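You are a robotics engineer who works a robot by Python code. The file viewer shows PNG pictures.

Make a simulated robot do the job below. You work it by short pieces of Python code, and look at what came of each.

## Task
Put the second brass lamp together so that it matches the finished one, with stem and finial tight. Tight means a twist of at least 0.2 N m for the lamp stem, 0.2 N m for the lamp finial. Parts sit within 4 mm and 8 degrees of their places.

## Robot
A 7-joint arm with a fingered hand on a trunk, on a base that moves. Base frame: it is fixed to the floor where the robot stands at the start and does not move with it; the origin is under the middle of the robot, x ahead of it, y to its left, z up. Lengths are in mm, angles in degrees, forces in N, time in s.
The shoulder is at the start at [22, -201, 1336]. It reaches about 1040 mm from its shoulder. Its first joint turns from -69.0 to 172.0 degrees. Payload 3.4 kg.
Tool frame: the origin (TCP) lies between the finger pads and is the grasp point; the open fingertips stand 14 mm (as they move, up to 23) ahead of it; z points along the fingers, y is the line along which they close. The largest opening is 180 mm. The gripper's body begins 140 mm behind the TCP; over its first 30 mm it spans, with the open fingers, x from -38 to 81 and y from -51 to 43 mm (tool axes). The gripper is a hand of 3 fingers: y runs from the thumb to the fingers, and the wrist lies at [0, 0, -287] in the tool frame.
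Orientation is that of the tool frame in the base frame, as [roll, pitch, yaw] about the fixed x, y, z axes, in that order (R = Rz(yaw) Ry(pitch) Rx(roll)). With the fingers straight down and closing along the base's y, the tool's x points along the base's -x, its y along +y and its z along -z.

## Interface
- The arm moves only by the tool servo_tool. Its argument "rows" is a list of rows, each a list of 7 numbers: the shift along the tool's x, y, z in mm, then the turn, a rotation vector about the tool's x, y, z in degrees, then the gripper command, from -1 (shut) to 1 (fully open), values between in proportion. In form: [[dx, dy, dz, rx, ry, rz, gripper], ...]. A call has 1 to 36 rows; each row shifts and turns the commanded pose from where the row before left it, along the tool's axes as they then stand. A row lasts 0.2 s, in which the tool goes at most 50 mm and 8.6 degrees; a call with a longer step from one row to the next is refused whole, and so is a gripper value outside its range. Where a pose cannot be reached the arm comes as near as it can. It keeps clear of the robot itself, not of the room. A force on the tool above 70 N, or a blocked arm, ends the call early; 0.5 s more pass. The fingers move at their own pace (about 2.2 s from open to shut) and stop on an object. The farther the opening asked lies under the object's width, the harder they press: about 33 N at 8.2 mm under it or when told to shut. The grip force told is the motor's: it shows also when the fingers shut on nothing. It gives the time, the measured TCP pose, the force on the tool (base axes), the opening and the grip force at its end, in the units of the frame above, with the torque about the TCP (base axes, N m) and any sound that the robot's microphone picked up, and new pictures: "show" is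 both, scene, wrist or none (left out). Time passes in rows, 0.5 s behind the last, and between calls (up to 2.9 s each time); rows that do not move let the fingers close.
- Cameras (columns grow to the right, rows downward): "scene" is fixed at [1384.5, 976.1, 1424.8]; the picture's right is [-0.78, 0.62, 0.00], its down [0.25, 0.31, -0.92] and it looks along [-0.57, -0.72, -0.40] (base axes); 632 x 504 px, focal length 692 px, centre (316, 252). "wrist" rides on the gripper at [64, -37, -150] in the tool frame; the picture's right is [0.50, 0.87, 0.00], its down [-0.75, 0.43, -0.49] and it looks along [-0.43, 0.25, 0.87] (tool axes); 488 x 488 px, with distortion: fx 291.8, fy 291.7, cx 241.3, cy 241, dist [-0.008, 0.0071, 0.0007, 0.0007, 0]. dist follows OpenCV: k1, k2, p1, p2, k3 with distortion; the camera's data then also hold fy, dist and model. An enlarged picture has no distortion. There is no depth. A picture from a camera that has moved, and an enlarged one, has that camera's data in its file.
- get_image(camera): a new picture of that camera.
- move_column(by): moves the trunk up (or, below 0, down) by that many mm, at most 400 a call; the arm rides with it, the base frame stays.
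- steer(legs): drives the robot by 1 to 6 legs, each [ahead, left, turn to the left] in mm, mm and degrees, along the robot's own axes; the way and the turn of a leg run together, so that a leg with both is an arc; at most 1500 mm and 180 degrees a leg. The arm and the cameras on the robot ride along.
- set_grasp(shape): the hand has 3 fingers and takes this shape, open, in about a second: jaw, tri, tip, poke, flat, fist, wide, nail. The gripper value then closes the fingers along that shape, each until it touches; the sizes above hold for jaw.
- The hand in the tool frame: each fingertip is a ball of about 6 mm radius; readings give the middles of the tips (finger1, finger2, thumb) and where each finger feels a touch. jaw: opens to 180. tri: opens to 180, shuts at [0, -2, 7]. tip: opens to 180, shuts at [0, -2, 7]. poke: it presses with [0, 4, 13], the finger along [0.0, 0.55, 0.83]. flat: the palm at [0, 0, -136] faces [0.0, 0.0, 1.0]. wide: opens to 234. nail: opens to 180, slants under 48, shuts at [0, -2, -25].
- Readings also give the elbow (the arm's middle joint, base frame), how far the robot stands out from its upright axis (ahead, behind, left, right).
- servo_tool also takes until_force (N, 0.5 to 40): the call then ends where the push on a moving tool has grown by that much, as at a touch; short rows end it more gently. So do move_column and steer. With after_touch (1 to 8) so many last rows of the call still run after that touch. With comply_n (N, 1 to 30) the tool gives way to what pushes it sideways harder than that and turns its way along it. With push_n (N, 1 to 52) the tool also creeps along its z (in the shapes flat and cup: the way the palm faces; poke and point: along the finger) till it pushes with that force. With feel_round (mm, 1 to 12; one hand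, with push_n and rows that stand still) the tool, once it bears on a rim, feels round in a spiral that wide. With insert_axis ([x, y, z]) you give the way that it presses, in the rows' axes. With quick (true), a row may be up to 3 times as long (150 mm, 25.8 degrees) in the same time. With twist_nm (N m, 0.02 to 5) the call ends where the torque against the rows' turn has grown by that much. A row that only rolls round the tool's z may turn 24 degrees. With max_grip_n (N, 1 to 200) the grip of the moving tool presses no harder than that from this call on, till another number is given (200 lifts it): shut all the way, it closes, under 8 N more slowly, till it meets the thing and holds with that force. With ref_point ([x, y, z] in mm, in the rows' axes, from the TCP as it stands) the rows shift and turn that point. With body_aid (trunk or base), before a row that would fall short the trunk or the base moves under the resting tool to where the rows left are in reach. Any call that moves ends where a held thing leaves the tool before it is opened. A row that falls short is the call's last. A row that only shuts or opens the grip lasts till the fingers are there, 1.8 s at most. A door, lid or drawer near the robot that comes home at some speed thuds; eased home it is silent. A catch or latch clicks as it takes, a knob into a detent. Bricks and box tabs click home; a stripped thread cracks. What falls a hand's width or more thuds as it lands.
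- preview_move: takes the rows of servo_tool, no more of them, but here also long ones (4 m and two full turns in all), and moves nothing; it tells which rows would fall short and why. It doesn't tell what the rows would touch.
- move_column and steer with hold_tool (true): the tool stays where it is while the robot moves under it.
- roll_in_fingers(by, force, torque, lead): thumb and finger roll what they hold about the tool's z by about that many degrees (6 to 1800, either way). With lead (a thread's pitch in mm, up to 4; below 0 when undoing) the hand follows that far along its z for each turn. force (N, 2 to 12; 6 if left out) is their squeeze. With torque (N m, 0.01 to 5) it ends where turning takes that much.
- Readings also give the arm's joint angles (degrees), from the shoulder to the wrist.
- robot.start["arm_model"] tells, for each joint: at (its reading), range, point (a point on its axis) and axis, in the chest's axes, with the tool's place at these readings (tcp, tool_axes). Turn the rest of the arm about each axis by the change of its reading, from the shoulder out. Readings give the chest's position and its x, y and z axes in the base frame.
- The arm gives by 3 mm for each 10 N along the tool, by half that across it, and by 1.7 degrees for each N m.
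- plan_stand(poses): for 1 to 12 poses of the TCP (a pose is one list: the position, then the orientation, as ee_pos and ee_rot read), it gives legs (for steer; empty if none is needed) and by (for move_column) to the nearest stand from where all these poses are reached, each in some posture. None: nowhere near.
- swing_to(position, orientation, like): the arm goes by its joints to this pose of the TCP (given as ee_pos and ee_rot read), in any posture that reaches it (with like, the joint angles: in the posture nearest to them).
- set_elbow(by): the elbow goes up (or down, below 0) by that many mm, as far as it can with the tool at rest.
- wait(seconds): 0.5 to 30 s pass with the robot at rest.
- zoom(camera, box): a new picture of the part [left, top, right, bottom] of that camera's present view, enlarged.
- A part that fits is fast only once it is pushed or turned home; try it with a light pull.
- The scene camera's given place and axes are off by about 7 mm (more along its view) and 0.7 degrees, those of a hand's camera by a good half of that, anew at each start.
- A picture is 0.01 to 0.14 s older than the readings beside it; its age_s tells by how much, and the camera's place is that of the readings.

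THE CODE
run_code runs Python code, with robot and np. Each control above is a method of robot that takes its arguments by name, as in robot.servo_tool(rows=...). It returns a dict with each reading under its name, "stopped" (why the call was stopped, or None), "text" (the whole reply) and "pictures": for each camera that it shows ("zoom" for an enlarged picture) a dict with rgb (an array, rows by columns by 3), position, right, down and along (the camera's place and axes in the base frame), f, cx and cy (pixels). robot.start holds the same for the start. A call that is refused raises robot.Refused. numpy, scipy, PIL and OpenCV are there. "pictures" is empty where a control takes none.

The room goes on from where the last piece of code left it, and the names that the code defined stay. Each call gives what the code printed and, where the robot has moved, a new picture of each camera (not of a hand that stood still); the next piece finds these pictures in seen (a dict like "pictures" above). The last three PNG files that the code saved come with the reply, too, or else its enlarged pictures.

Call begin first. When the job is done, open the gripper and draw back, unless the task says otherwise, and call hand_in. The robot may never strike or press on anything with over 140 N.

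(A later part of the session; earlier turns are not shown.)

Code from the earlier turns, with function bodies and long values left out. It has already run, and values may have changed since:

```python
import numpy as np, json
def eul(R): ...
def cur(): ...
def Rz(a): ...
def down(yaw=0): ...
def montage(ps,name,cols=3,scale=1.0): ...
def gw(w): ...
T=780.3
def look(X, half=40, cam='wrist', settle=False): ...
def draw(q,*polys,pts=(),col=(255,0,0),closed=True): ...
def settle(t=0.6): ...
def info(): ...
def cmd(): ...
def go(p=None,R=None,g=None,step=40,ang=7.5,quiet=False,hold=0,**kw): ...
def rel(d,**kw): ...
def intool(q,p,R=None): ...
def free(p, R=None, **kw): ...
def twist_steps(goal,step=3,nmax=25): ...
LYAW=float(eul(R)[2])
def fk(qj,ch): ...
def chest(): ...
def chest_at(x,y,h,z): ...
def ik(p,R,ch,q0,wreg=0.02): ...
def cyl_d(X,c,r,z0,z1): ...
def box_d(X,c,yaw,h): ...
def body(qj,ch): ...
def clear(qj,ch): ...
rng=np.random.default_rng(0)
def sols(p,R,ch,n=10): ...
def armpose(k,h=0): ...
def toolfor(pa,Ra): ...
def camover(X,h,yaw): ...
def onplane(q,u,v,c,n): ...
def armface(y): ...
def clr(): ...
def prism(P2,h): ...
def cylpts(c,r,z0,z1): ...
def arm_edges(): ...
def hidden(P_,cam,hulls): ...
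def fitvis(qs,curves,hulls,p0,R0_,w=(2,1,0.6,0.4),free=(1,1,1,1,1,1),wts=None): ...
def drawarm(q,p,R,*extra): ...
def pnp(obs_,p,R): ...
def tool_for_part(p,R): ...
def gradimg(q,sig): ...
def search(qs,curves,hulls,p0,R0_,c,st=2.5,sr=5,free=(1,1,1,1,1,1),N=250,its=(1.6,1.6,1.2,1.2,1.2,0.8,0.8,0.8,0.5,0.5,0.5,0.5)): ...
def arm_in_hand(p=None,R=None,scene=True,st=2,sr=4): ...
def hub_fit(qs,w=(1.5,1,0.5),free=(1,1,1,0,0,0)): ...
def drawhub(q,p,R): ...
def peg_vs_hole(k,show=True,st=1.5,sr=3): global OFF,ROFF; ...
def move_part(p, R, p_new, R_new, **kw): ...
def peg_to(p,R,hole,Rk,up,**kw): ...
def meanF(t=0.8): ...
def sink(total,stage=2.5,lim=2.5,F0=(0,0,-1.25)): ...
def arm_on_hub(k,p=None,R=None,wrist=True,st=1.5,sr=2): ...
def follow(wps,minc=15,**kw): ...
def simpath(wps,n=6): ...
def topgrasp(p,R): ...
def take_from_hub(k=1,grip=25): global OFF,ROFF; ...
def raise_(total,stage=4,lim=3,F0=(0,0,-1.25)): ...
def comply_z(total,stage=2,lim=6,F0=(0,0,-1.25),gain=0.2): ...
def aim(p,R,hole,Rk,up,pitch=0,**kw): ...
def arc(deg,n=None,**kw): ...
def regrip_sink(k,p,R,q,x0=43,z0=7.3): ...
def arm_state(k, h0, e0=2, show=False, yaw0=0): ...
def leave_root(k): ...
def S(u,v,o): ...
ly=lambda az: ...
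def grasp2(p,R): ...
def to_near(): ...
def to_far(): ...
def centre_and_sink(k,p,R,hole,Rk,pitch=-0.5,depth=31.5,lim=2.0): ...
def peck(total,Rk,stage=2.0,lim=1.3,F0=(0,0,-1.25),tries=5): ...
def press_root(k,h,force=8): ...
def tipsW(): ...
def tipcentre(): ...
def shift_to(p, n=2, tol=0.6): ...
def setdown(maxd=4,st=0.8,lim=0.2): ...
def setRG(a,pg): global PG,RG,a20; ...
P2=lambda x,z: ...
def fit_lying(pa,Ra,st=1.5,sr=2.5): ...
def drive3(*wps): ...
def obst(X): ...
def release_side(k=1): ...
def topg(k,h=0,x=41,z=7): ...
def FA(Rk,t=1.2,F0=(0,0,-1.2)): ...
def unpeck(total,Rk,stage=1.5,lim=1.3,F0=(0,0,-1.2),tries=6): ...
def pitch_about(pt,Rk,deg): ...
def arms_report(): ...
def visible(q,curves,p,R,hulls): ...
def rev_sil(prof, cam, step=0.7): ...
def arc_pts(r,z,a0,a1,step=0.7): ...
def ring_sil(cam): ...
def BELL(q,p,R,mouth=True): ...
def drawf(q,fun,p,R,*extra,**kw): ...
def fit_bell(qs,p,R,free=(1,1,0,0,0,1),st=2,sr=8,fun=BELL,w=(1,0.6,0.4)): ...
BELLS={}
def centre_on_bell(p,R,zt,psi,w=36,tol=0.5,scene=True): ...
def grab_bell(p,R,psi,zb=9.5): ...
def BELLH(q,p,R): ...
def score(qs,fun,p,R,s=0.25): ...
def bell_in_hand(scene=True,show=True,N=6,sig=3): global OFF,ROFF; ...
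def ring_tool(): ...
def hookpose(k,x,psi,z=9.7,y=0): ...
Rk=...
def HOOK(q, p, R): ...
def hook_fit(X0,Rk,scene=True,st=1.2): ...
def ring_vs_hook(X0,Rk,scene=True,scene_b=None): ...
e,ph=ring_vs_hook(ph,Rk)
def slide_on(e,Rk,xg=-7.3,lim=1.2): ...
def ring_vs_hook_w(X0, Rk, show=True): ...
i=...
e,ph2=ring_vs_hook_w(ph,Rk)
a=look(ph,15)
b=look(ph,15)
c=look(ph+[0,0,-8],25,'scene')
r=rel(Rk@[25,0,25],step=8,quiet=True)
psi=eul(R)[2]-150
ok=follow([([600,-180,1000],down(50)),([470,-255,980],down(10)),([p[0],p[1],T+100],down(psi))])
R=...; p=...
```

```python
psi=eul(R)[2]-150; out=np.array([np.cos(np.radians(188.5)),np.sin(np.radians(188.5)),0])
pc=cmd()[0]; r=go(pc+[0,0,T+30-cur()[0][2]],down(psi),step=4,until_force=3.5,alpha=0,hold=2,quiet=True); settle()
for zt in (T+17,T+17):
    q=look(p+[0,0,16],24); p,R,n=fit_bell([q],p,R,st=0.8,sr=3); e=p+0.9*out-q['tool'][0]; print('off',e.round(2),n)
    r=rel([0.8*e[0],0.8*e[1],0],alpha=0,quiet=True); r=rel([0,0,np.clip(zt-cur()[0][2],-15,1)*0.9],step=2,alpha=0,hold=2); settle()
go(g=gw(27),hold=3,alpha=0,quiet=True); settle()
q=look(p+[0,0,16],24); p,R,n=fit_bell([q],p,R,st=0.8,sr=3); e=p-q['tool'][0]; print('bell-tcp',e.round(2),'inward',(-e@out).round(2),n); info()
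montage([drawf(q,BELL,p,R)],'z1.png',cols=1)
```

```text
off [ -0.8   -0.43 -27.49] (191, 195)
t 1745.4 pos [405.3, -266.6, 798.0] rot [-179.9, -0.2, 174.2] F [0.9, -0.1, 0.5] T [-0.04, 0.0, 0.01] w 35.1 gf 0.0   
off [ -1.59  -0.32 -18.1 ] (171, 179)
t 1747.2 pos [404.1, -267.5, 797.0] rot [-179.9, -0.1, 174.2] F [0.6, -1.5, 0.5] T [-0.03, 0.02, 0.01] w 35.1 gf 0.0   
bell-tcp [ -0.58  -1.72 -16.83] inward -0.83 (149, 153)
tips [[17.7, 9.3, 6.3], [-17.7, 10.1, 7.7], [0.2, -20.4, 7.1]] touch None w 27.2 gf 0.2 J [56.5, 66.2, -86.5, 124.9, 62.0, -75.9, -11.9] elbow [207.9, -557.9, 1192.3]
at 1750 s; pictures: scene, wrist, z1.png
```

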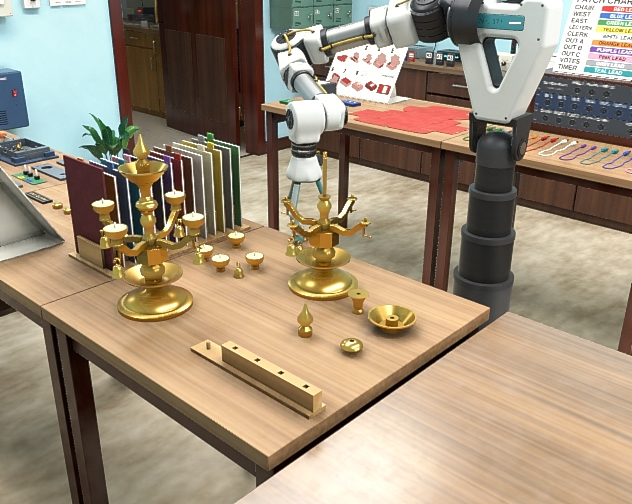

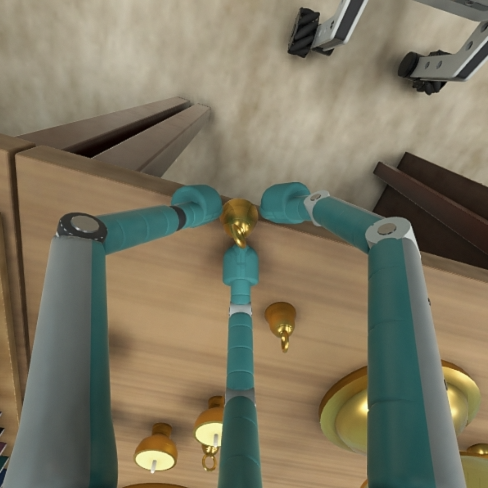

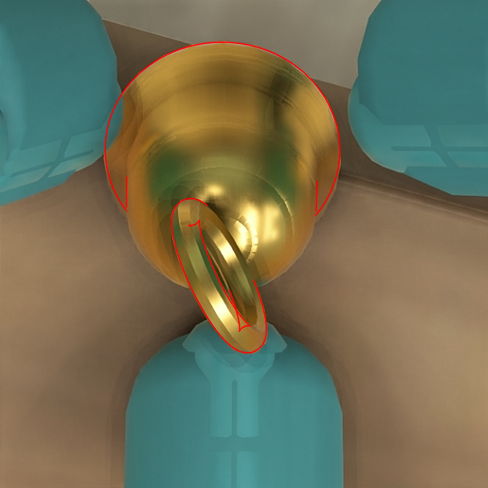

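```python
r=rel([-1.2,-1.3,0],alpha=0,quiet=True,hold=3); settle()
q=look(p+[0,0,16],24); p,R,n=fit_bell([q],p,R,st=0.6,sr=2); e=p-q['tool'][0]; print('bell-tcp',e.round(2),'inward',(-e@out).round(2),n)
if -e@out>-0.3 and np.linalg.norm(e[:2])<1.8:
    for w in (22,12):
        r=go(g=gw(w),hold=4,alpha=0,quiet=True,max_grip_n=7); print(w,r['width'],r['grasp_force'],r['fingertips'],r.get('touch'))
    pt,Rt=cur(); OFF,ROFF=Rt.T@(np.array([pt[0],pt[1],T])-pt),Rt.T@R
    if r['grasp_force']>4:
        r=rel([0,0,6],step=2,alpha=0,hold=1,quiet=True); r=rel([20,0,40],step=4,alpha=0,hold=3); info()
        p,R,qs=bell_in_hand(scene=False)
```

```text
bell-tcp [  0.87  -1.27 -17.37] inward 0.68 (149, 154)
22 22.1 0.0 [[15.7, 9.4, 6.8], [-15.3, 9.1, 5.6], [0.1, -16.8, 6.8]] None
12 17.1 5.1 [[11.9, 7.8, 7.2], [-12.7, 7.2, 7.5], [-0.4, -12.9, 6.9]] [[9.0, 6.5, 8.0], [-8.8, 5.0, 7.7], [0.3, -8.8, 8.6]]
t 1758.3 pos [422.4, -266.8, 843.1] rot [-179.9, -0.1, 174.2] F [1.2, -0.2, -0.6] T [-0.03, -0.03, 0.02] w 17.0 gf 4.9   
tips [[11.9, 7.8, 7.2], [-12.7, 7.2, 7.5], [-0.4, -12.9, 6.9]] touch [[8.0, 5.3, 8.5], [-9.1, 4.7, 7.9], [-0.2, -8.5, 8.1]] w 17.0 gf 4.9 J [60.7, 66.6, -83.0, 125.6, 68.0, -80.6, -13.7] elbow [210.8, -553.7, 1206.8]
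ring in tool [  0.58   0.62 -10.84] world rot [ -0.3   0.7 143.6] (73, 77) 1.15
at 1758 s; pictures: scene, wrist, z1.png
```

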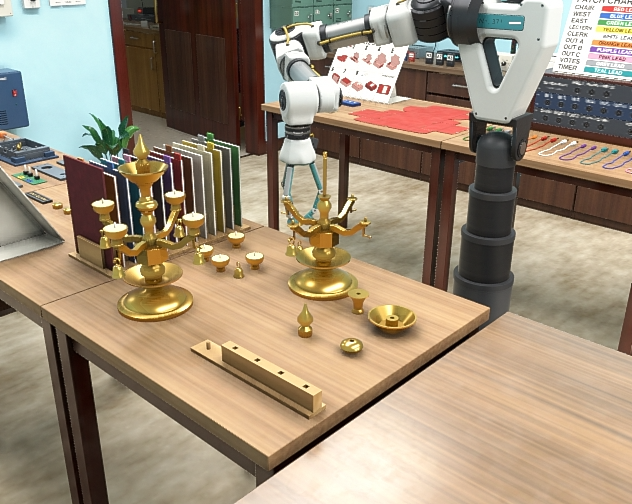

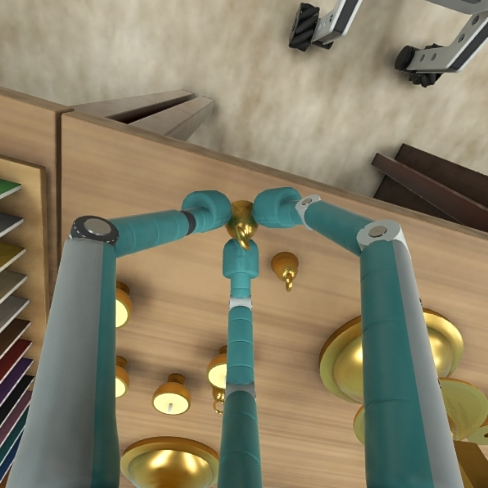

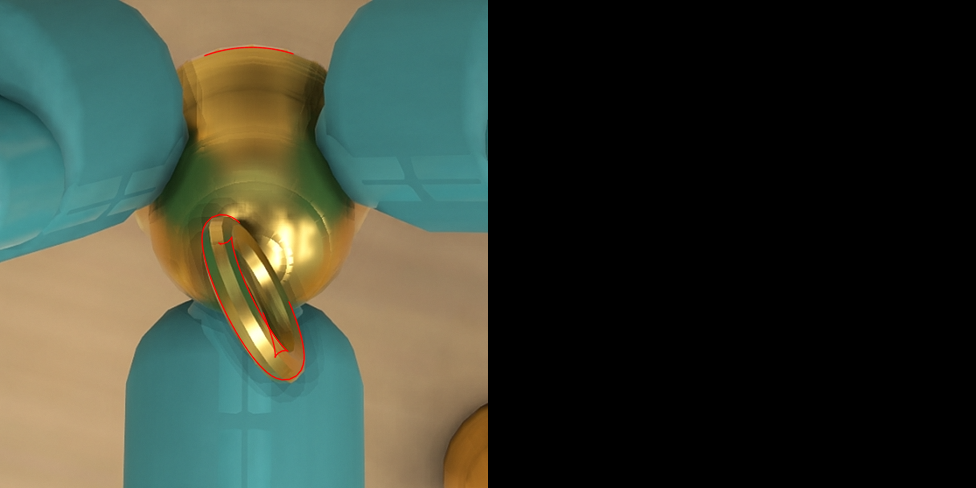

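```python
go(g=gw(11),hold=2,alpha=0,quiet=True,max_grip_n=8)
k=2; p0,Rk=armpose(k); psi=LYAW+90*k-150+1.5
ph_,Rh_=hookpose(k,115,psi,z=8.8,y=2.5)
ok=follow([([425,-250,930],down(5)),([395,-150,935],down(psi)),([ph_[0],ph_[1],935],down(psi))])
if ok:
    r=free(ph_,Rh_,step=6,until_force=4); print(clr())
    qa=look(p0+Rk@[98,0,15],35); qb=look(p0+Rk@[98,0,15],35,'scene')
    montage([draw(drawarm(x,p0,Rk),pts=[p0+Rk@[91.5,2.5,8.6]]) for x in (qa,qb)],'z2.png',cols=2)
    e,ph=ring_vs_hook(p0+Rk@[91.5,2.5,8.6],Rk); print((Rk.T@(ph-p0)).round(1))
```

```text
sim end [ 72.  43. -82. 128.  76. -94. -39.] ik err 0.0 worst (74, 'lamp')
t 1764.9 pos [397.1, -72.2, 934.6] rot [180.0, 0.2, -136.7] F [0.2, 0.3, -0.3] T [0.03, 0.02, -0.03] w 17.4 gf 5.8   
[74.7, 42.7, -83.8, 128.8, 77.3, -93.6, -38.0] (76, 'lamp')
t 1767.1 pos [396.9, -71.5, 908.8] rot [180.0, 0.2, -136.7] F [0.0, -0.6, -0.3] T [0.0, 0.02, 0.0] w 17.5 gf 5.8   
(69, 'arm2')
ring in tool [  0.31   0.63 -10.67] world rot [   0.4    0.4 -168.4] (158, 162) 1.91
ring-ball [22.51 -0.76 -0.33] (np.float64(1.91), (87, 87))
[90.7  2.7  8.7]
at 1767 s; pictures: scene, wrist, z2.png, z1.png
```

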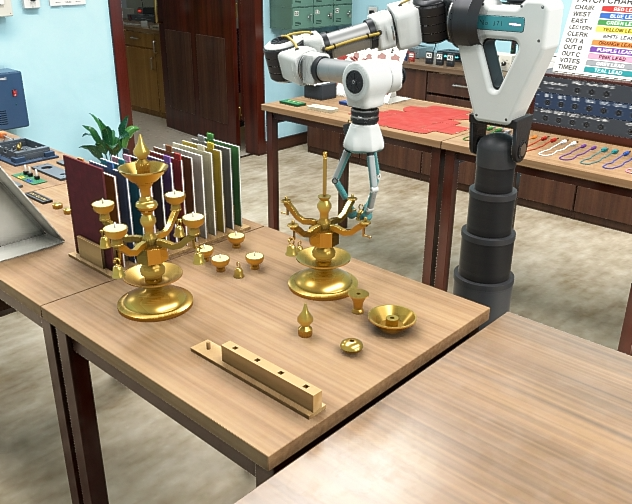

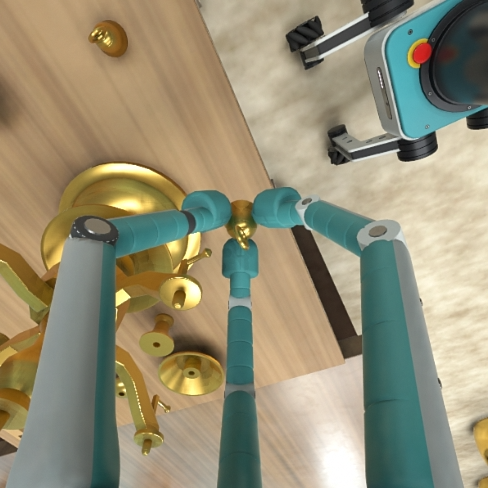

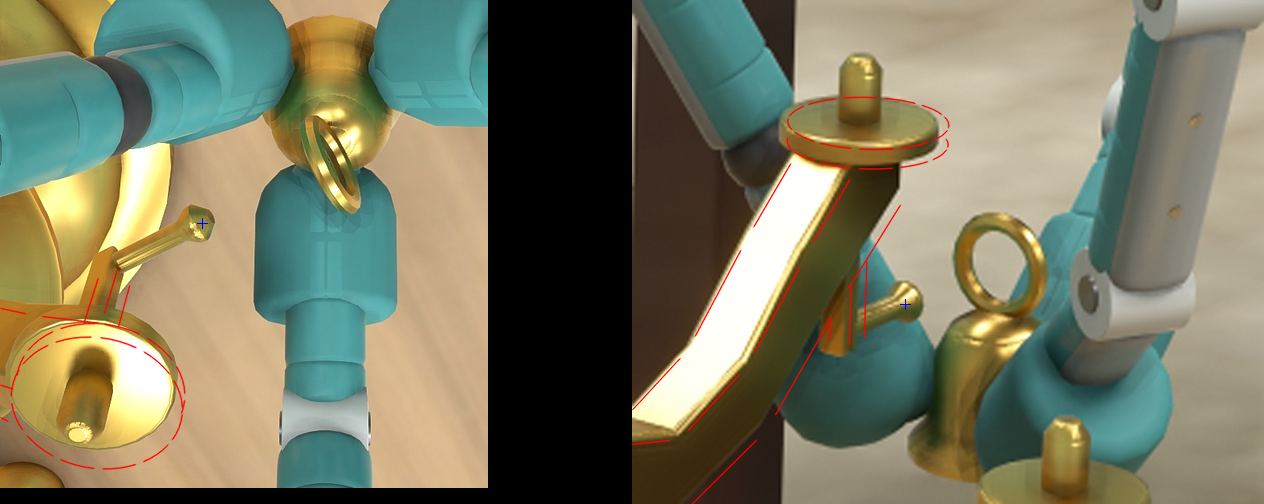

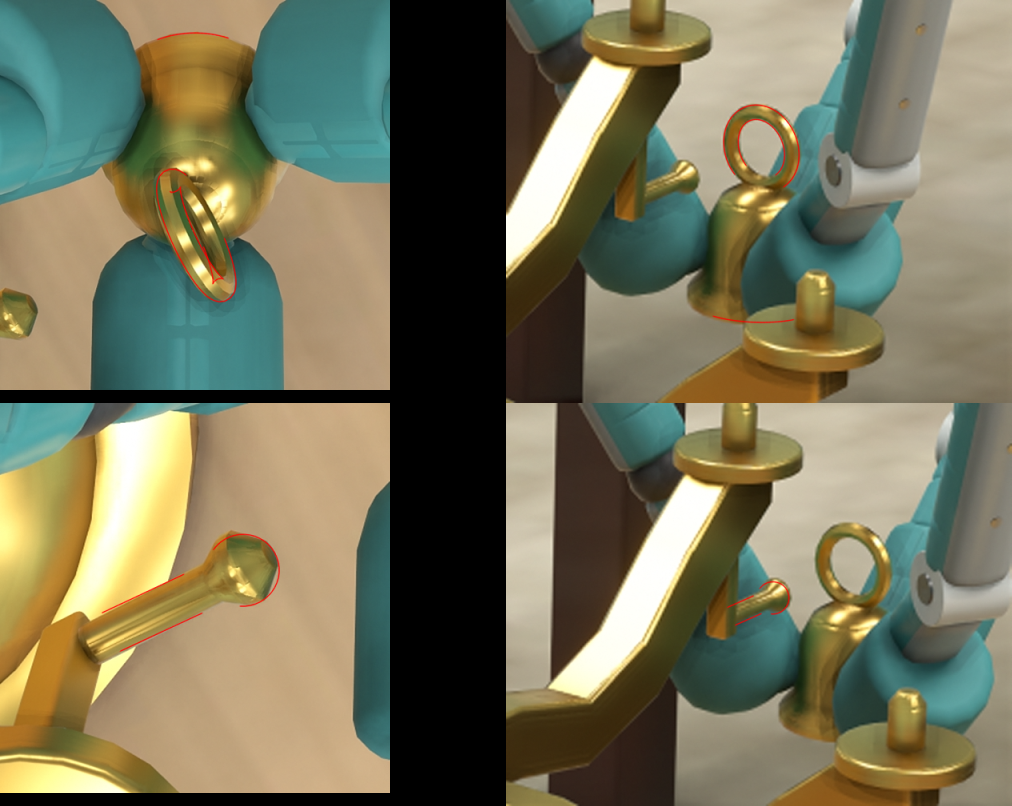

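```python
r=rel(Rk@(np.array([8,0,0])-e),step=2.5,until_force=3,alpha=0,hold=2); settle()
e,ph=ring_vs_hook(ph,Rk)
if np.linalg.norm(e[1:])<2 and abs(e[0]-8)<3:
    ok=slide_on(e,Rk,xg=-6.5); settle()
    e,ph2=ring_vs_hook_w(ph,Rk)
```

```text
t 1768.8 pos [409.8, -70.4, 908.9] rot [180.0, 0.2, -136.7] F [1.1, 0.3, 0.3] T [-0.01, 0.04, -0.03] w 17.4 gf 5.5   
ring in tool [  0.29   0.75 -11.  ] world rot [   1.2    0.8 -167.6] (153, 160) 1.86
ring-ball [ 8.38 -0.03 -0.37] (np.float64(2.01), (97, 97))
5.8 [-0.1  0.  -0. ]; 3.2 [-0.2 -0.2 -0.5]; 0.6 [-0.3 -0.2 -0.3]; -2.0 [0.1 0.1 0. ]; -4.6 [ 0.2 -0.3 -0.5]; -6.5 [-0.5 -0.2 -0.3]; 
ring in tool [  0.27   0.21 -11.35] world rot [  -0.    -0.3 -168.3] (78, 79) 1.06
ring-ball (wrist) [-7.01  1.44  1.21] (np.float64(1.15), (45, 45))
at 1779 s; pictures: scene, wrist, z1.png
```

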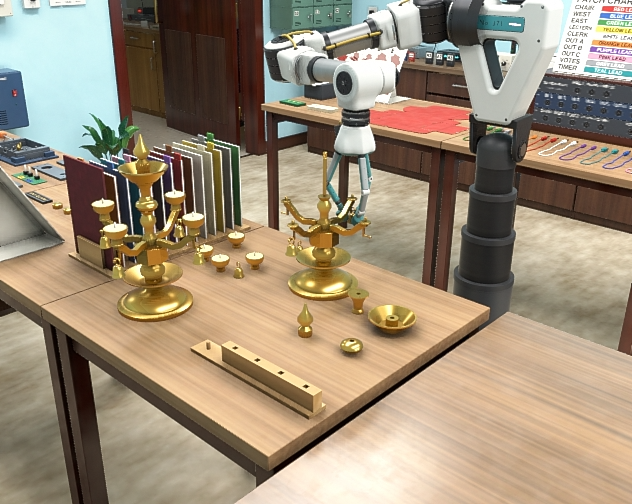

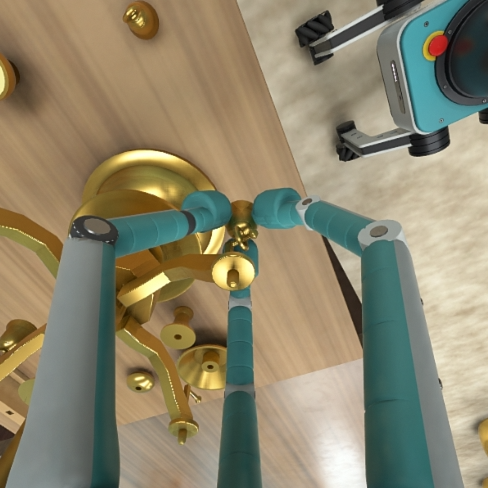

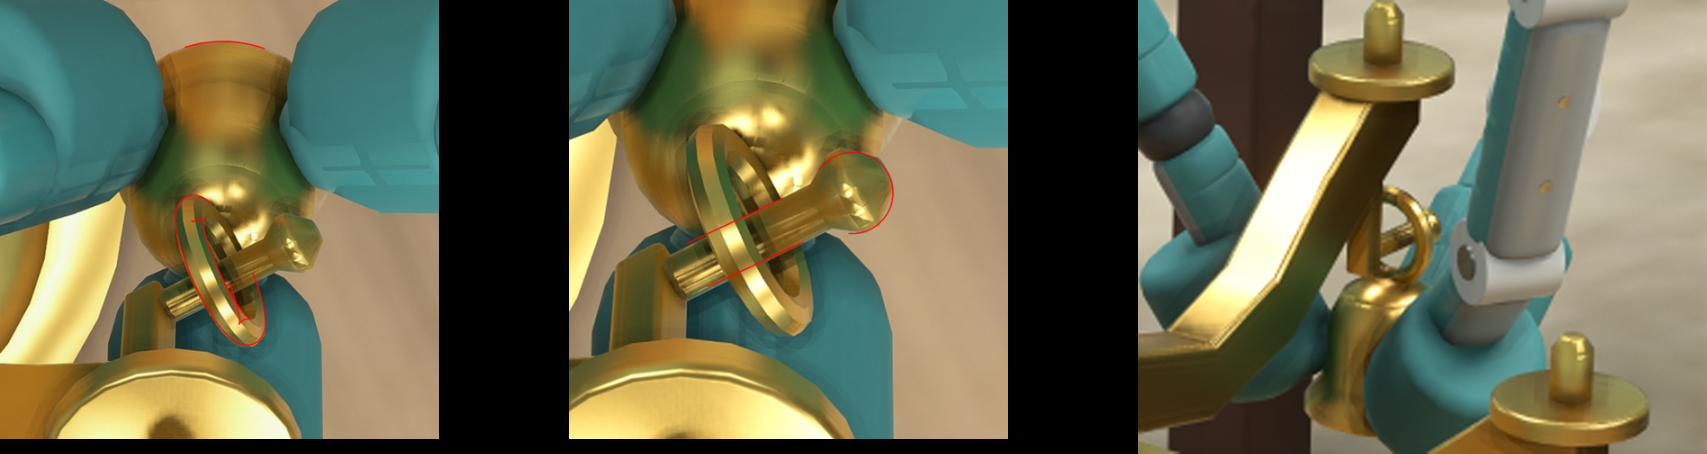

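```python
def hang_release(e,ph,Rk):
    rel(Rk@[np.clip(-7.3-e[0],-2,2)*0.7,np.clip(-e[1],-1.5,1.5)*0.6,0],alpha=0,quiet=True,hold=1)
    for i in range(9):
        r=rel([0,0,-0.7],alpha=0,quiet=True,hold=4); F=Rk.T@np.array(r['mean force']); print(F.round(1),end='; ')
        if F[2]>0.45: break
    print(i); a=look(ph+Rk@[-5,0,0],15)
    for w in (21,26,42):
        r=go(g=gw(w),hold=3,alpha=0,quiet=True); print(w,r['width'],r['grasp_force'],r.get('touch'),r['mean force'])
    settle(2); b=look(ph+Rk@[-5,0,0],15)
    r=rel(Rk@[2,0,70],step=3,until_force=3,alpha=0)
    if not r['stopped']: r=rel(Rk@[25,0,25],step=8,quiet=True)
    c=look(ph+Rk@[-5,0,-8],28,'scene'); montage([a,b,c],'z1.png'); return not r['stopped']
ok=hang_release(e,ph,Rk)
```

```text
[0.1 0.2 0. ]; [-0.4  0.3 -0.1]; [-0.2  0.4 -0.5]; [-0.1  0.  -0.3]; [-0.  -0.  -0.4]; [-0.  -0.2  0.8]; 5
21 20.9 0.0 None [-0.24, -0.14, 0.55]
26 25.7 0.1 None [0.04, 0.01, -0.08]
42 41.3 0.1 None [-0.36, 0.09, 0.26]
t 1797.9 pos [422.9, -67.6, 976.0] rot [180.0, 0.2, -136.7] F [-0.1, 0.2, 0.7] T [0.01, -0.01, 0.01] w 41.3 gf 0.0
at 1799 s; pictures: scene, wrist, z1.png
```

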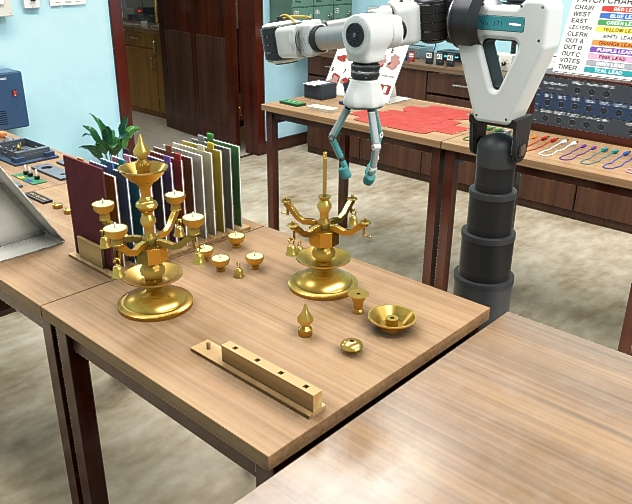

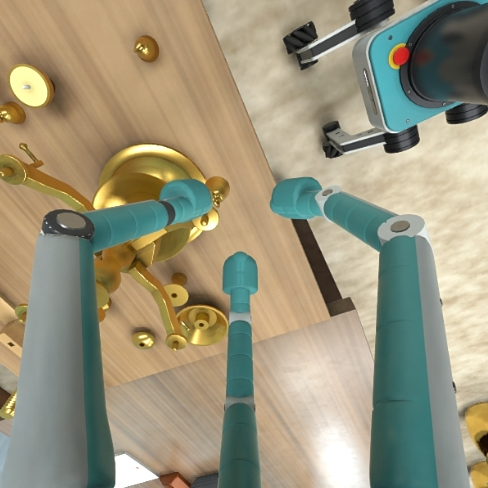

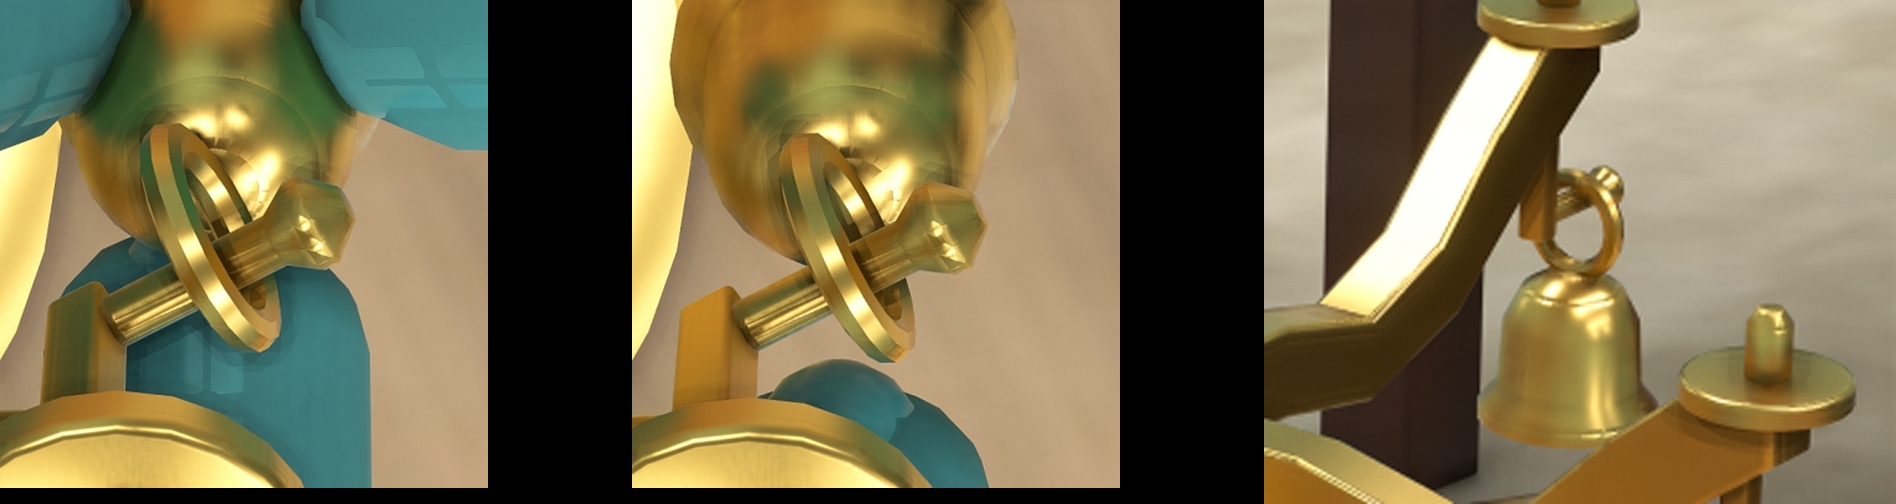

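```python
p,R=BELLS['B'][0],Rz(108); psi=18
ok=follow([([420,-170,1000],down(25)),([p[0],p[1],960],down(psi)),([p[0],p[1],T+100],down(psi))])
if ok:
    p,R,q=centre_on_bell(p,R,T+62,psi); print(clr())
    montage([drawf(q,BELL,p,R)],'z2.png',cols=1)
    psi=eul(R)[2]-90
    if abs(psi-18)<15 and grab_bell(p,R,psi):
        pt,Rt=cur(); OFF,ROFF=Rt.T@(np.array([pt[0],pt[1],T])-pt),Rt.T@R
        r=rel([0,0,30],step=3,alpha=0,hold=3); info()
        p,R,qs=bell_in_hand(scene=False)
```

```text
sim end [ 68.  58. -83. 120.  73. -85. -36.] ik err 0.0 worst (80, 'arm3')
t 1803.9 pos [465.8, -205.9, 881.0] rot [-179.9, -0.1, -162.0] F [0.2, -1.3, 0.8] T [-0.02, -0.04, -0.01] w 41.3 gf 0.1   
[68.9, 57.1, -83.3, 120.2, 73.4, -86.1, -34.7] (81, 'arm3')
t 1806.6 pos [467.1, -205.5, 842.6] rot [-179.9, -0.1, -162.0] F [0.1, 0.0, -0.3] T [-0.02, 0.01, 0.02] w 36.6 gf 0.0   
bell [ 466.9 -203.7  780.3] 109.0 (184, 186) off [-0.29  1.05]
bell [ 466.7 -204.1  780.3] 108.9 (185, 186) off [-0.12  0.37]
(58, 'arm3')
off [ -0.29   0.74 -30.68] (183, 191)
t 1813.1 pos [465.4, -203.1, 796.9] rot [180.0, 0.0, -160.9] F [0.5, -0.1, 0.4] T [0.01, 0.03, 0.01] w 36.6 gf 0.0   
26 26.4 0.0 [[17.3, 11.1, 7.1], [-17.2, 10.2, 7.1], [-0.2, -20.1, 7.1]] None
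21 21.1 4.2 [[11.3, 7.0, 6.4], [-13.5, 6.4, 7.2], [1.0, -14.5, 6.3]] [[7.8, 4.8, 8.0], [-8.7, 4.9, 7.0], [-2.0, -9.5, 8.0]]
12 19.5 7.5 [[10.4, 6.3, 6.1], [-11.3, 7.0, 6.4], [-0.7, -13.1, 6.0]] [[8.5, 5.7, 7.0], [-8.7, 4.8, 7.8], [0.3, -9.9, 7.4]]
t 1820.3 pos [465.5, -202.5, 827.0] rot [180.0, 0.0, -160.9] F [0.5, -0.9, -1.2] T [-0.02, -0.01, -0.01] w 20.5 gf 8.1   
tips [[10.4, 6.3, 6.1], [-11.3, 7.0, 6.4], [-0.7, -13.1, 6.0]] touch [[8.3, 4.8, 6.3], [-8.3, 4.7, 7.2], [-0.8, -9.6, 7.1]] w 20.5 gf 8.1 J [64.4, 55.2, -85.9, 116.4, 68.3, -81.2, -36.4] elbow [263.2, -504.5, 1179.9]
ring in tool [ -0.12  -0.1  -11.65] world rot [ -0.2   1.6 110.4] (64, 65) 1.07
at 1820 s; pictures: scene, wrist, z2.png, z1.png
```

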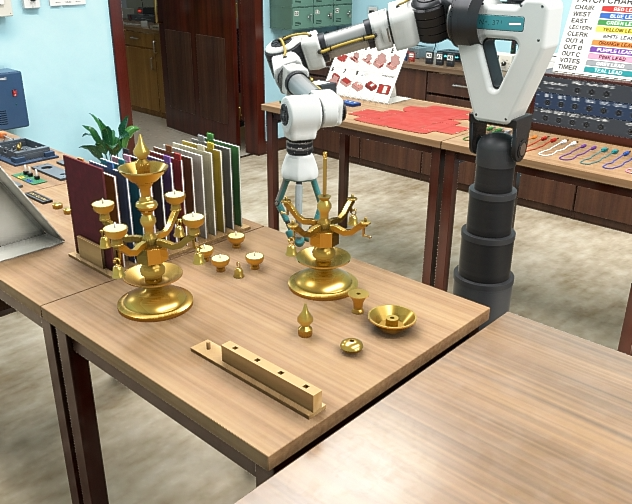

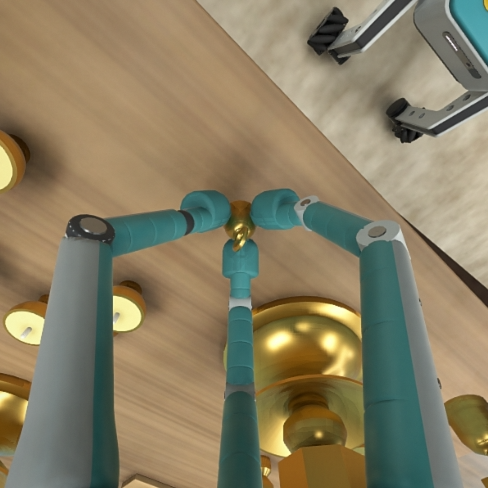

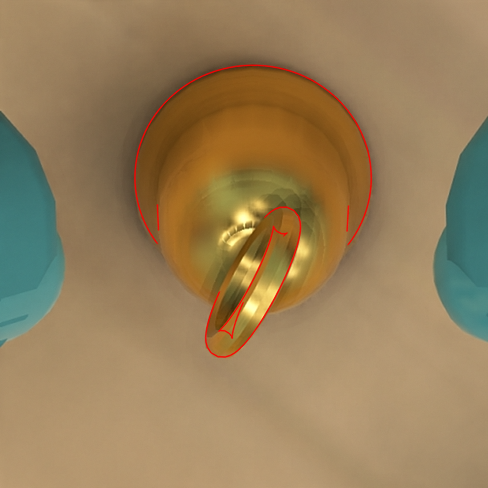

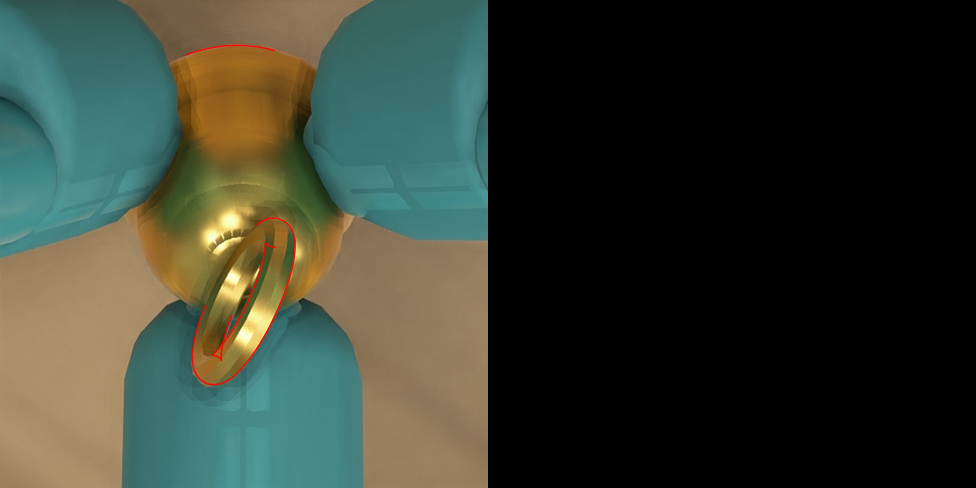

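```python
k=3; p0,Rk=armpose(k); psi=LYAW+90*k+90+1.0-360
ok=follow([([475,-230,912],down(5)),([570,-225,912],down(-20))])
if ok:
    p,R,qs=bell_in_hand(scene=True,show=False); montage([drawf(x,BELLH,p,R) for x in qs],'z3.png',cols=2,scale=0.7)
    qh=look(p0+Rk@[88,3,9],20,'scene')
    ph_,Rh_=hookpose(k,115,psi,z=8.8,y=3.5)
    r=free(ph_,Rh_,step=6,until_force=4); print(clr())
    qa=look(p0+Rk@[98,0,15],35); qb=look(p0+Rk@[98,0,15],35,'scene')
    montage([draw(drawarm(x,p0,Rk),pts=[p0+Rk@[91.5,3.5,8.6]]) for x in (qa,qb,qh)],'z2.png',cols=3)
```

```text
sim end [ 73.  51. -79.  99.  78. -89. -12.] ik err 0.0 worst (59, 'arm3')
t 1824.4 pos [568.6, -225.2, 911.2] rot [179.9, 0.0, 160.1] F [0.7, -0.9, -0.5] T [0.03, -0.01, -0.02] w 19.0 gf 7.7   
[71.8, 50.3, -78.0, 100.4, 77.2, -89.5, -10.9] (90, 'arm3')
ring in tool [  0.06   0.06 -11.81] world rot [ 0.2  1.2 75.4] (119, 122) 1.74
t 1827.5 pos [560.2, -175.2, 907.1] rot [179.9, 0.0, -167.6] F [-0.1, -0.5, -0.1] T [0.02, -0.03, 0.01] w 19.0 gf 7.8   
(65, 'lamp')
at 1828 s; pictures: scene, wrist, z3.png, z2.png
```

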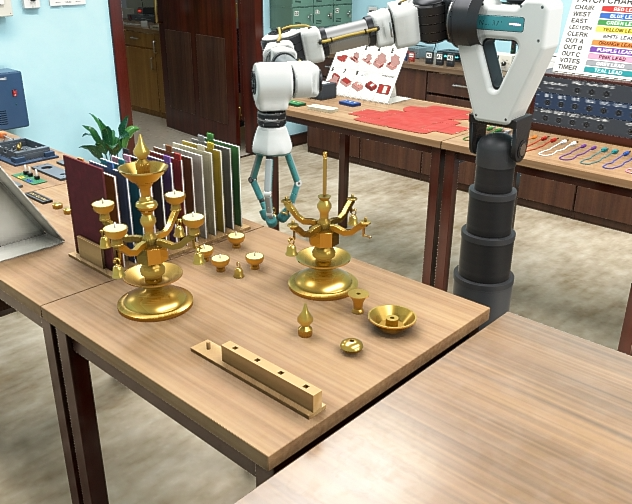

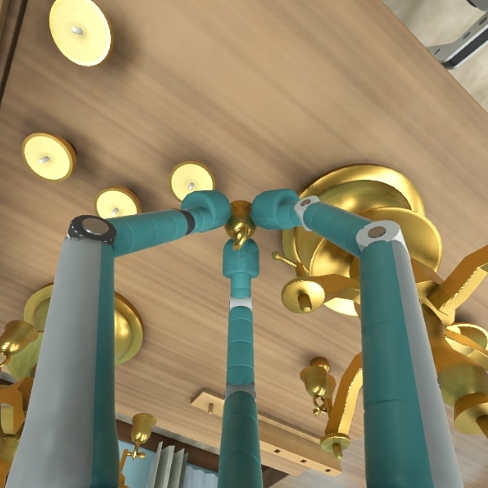

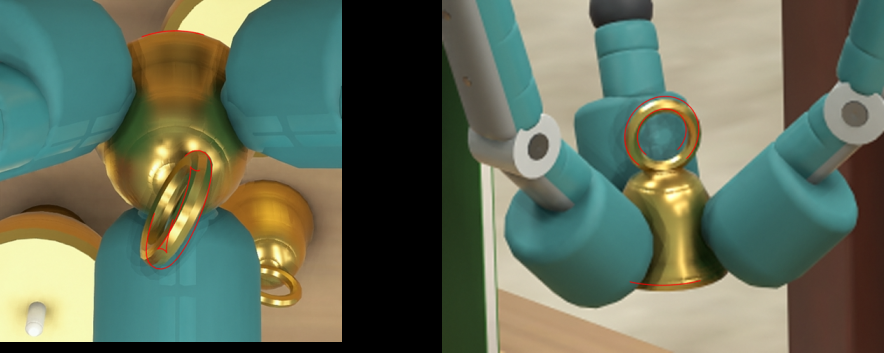

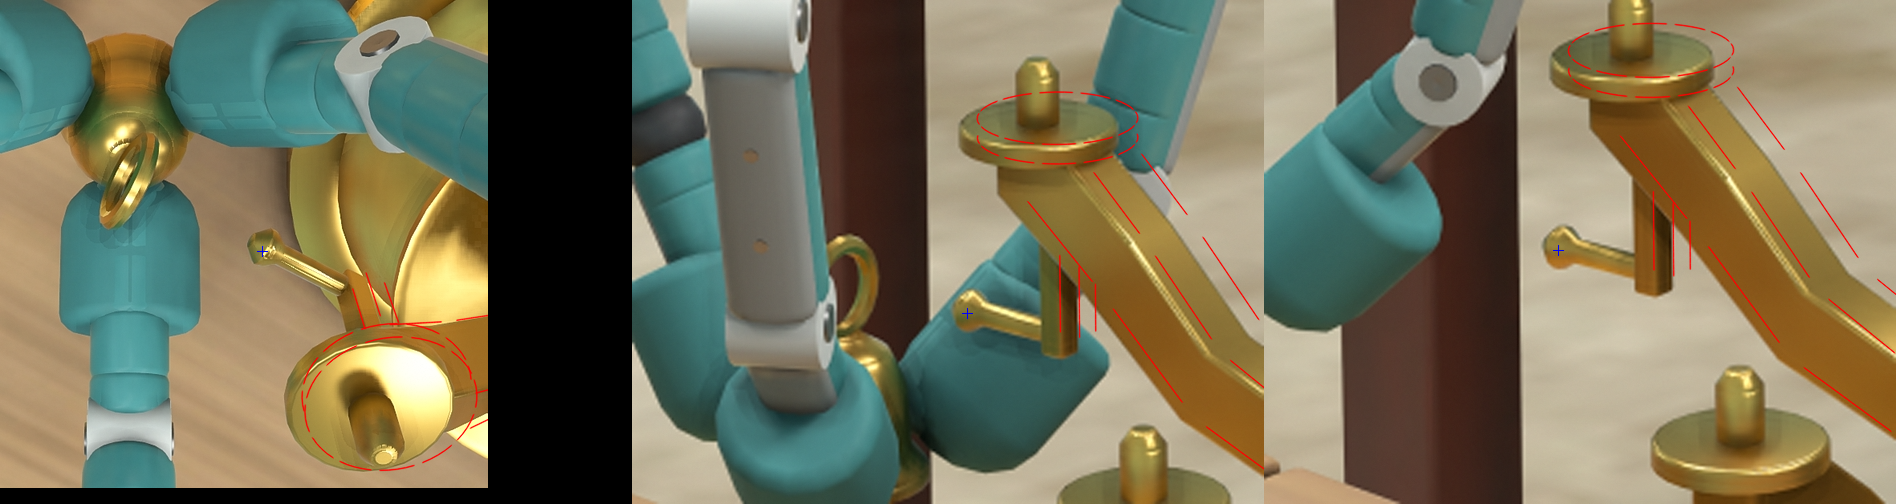

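```python
OFF=OFF+[0,0,0.8]
e,ph=ring_vs_hook(p0+Rk@[91.3,3.2,8.8],Rk); print((Rk.T@(ph-p0)).round(1))
if np.linalg.norm(e[1:])<3.5:
    r=rel(Rk@(np.array([9,0,0])-e),step=2.5,until_force=3,alpha=0,hold=2); settle()
    e,ph=ring_vs_hook(ph,Rk)
```

```text
ring in tool [  1.26  -0.43 -10.91] world rot [-3.500e+00 -1.000e-01  1.128e+02] (155, 161) 1.6
ring-ball [23.47  0.45 -1.93] (np.float64(1.8), (87, 87))
[91.4  2.5  8.6]
t 1829.3 pos [557.5, -162.8, 909.3] rot [179.9, 0.0, -167.6] F [-0.5, 0.1, 0.2] T [0.02, 0.03, 0.01] w 19.0 gf 8.1   
ring in tool [  2.27  -0.48 -11.43] world rot [ -5.5   0.2 110.2] (144, 148) 1.5
ring-ball [10.25 -1.26  0.19] (np.float64(1.89), (101, 101))
at 1830 s; pictures: scene, wrist, z1.png
```

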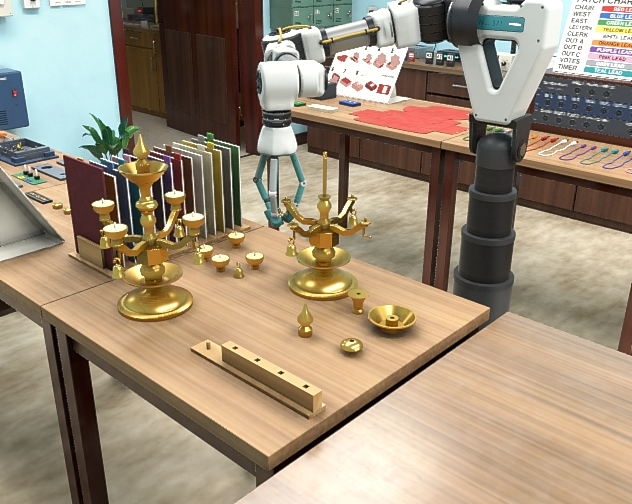

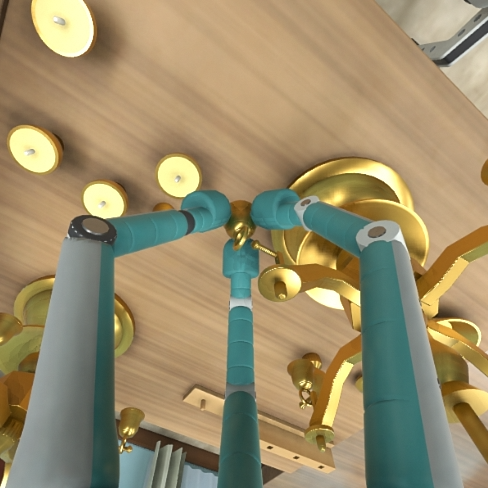

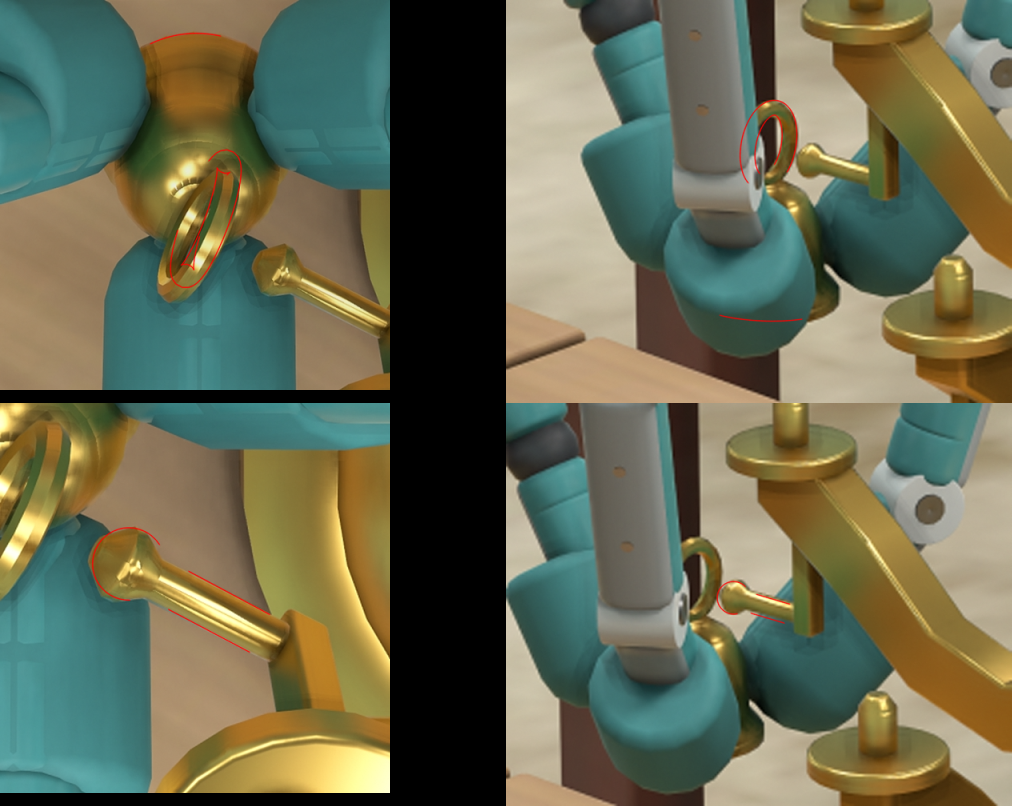

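```python
def ring_fit_up(ring0=(0,0,-11),yaw=None,scene=True,N=8):
    global OFF,ROFF
    pt,Rt=cur(); R0b=Rz(eul(Rt@ROFF)[2] if yaw is None else yaw); p0_=pt+Rt@np.array(ring0,float)-[0,0,27.8]
    qs=[look(p0_+[0,0,22],18)]+([look(p0_+[0,0,22],18,'scene')] if scene else []); res=[]
    RG_=lambda q,p,R: ring_sil(R.T@(np.array(q['position'])-p))
    for i in range(N):
        p,R,n=fitvis(qs,RG_,None,p0_+rng.normal(0,0.6*(i>0),3)*[1,1,scene],R0b@Rz(rng.normal(0,3*(i>0))),w=(0.8,0.5,0.4),free=(1,1,scene,0,0,1)); res.append((score(qs,RG_,p,R),p,R,n))
    s,p,R,n=max(res,key=lambda x:x[0]); OFF,ROFF=intool(qs[0],p,R); print('ring in tool',ring_tool().round(2),eul(R).round(1),n,round(s,2))
    return p,R,[drawf(x,RG_,p,R) for x in qs]
p,R,ims_=ring_fit_up(yaw=104); e=Rk.T@(p+R@[0,0,27.8]-ph); print(e.round(2)); montage(ims_,'z1.png',cols=2)
```

```text
ring in tool [  0.77  -0.14 -11.71] [  0.    0.  101.9] (115, 120) 1.69
[9.89 0.25 0.46]
at 1830 s; pictures: z1.png
```

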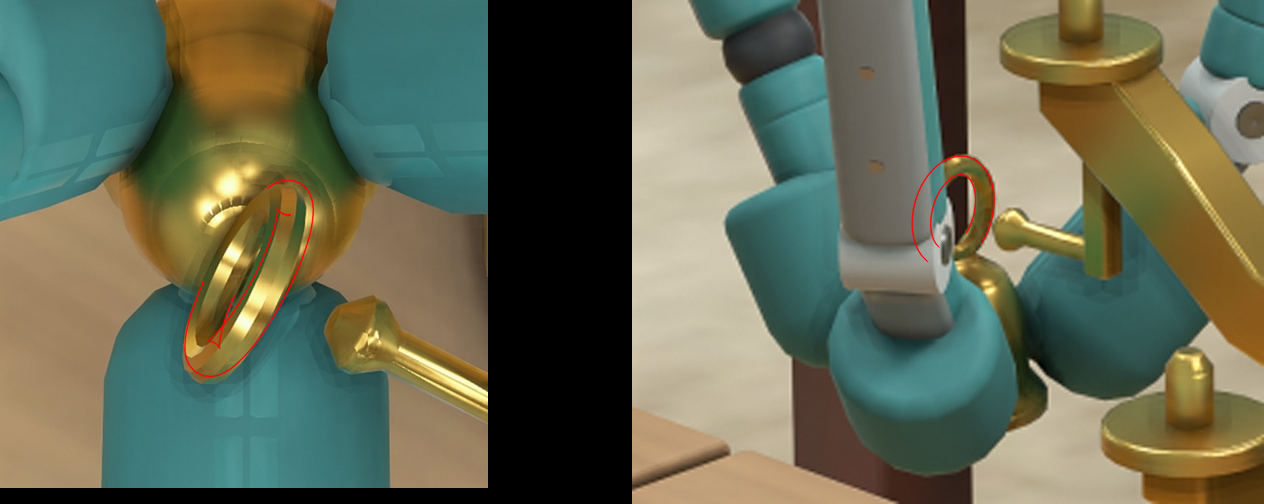

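```python
ok=slide_on(np.array([9.9,0.7,0.4]),Rk,xg=-6.5); settle()
p,R,ims_=ring_fit_up(ring0=(0,0,-11.4),scene=False); ph2,qh,n=hook_fit(ph,Rk,scene=False,st=1.5); e=Rk.T@(p+R@[0,0,27.8]-ph2); print(e.round(2))
montage([ims_[0],drawf(qh[0],HOOK,ph2,Rk),look(ph,22,'scene')],'z1.png',cols=3,scale=0.9)
```

```text
7.3 [0.2 0.  0. ]; 4.7 [-0.3 -0.3 -0.4]; 2.1 [-0.2  0.1 -0.2]; -0.5 [ 0.2  0.2 -0.2]; -3.1 [-0.2  0.2 -0.2]; -5.7 [0.  0.1 0.1]; -6.5 [ 0.1 -0.  -0.3]; 
ring in tool [ -0.09  -0.53 -11.68] [  0.    0.  102.9] (53, 55) 1.07
[-7.17 -0.02  1.17]
at 1842 s; pictures: scene, wrist, z1.png
```

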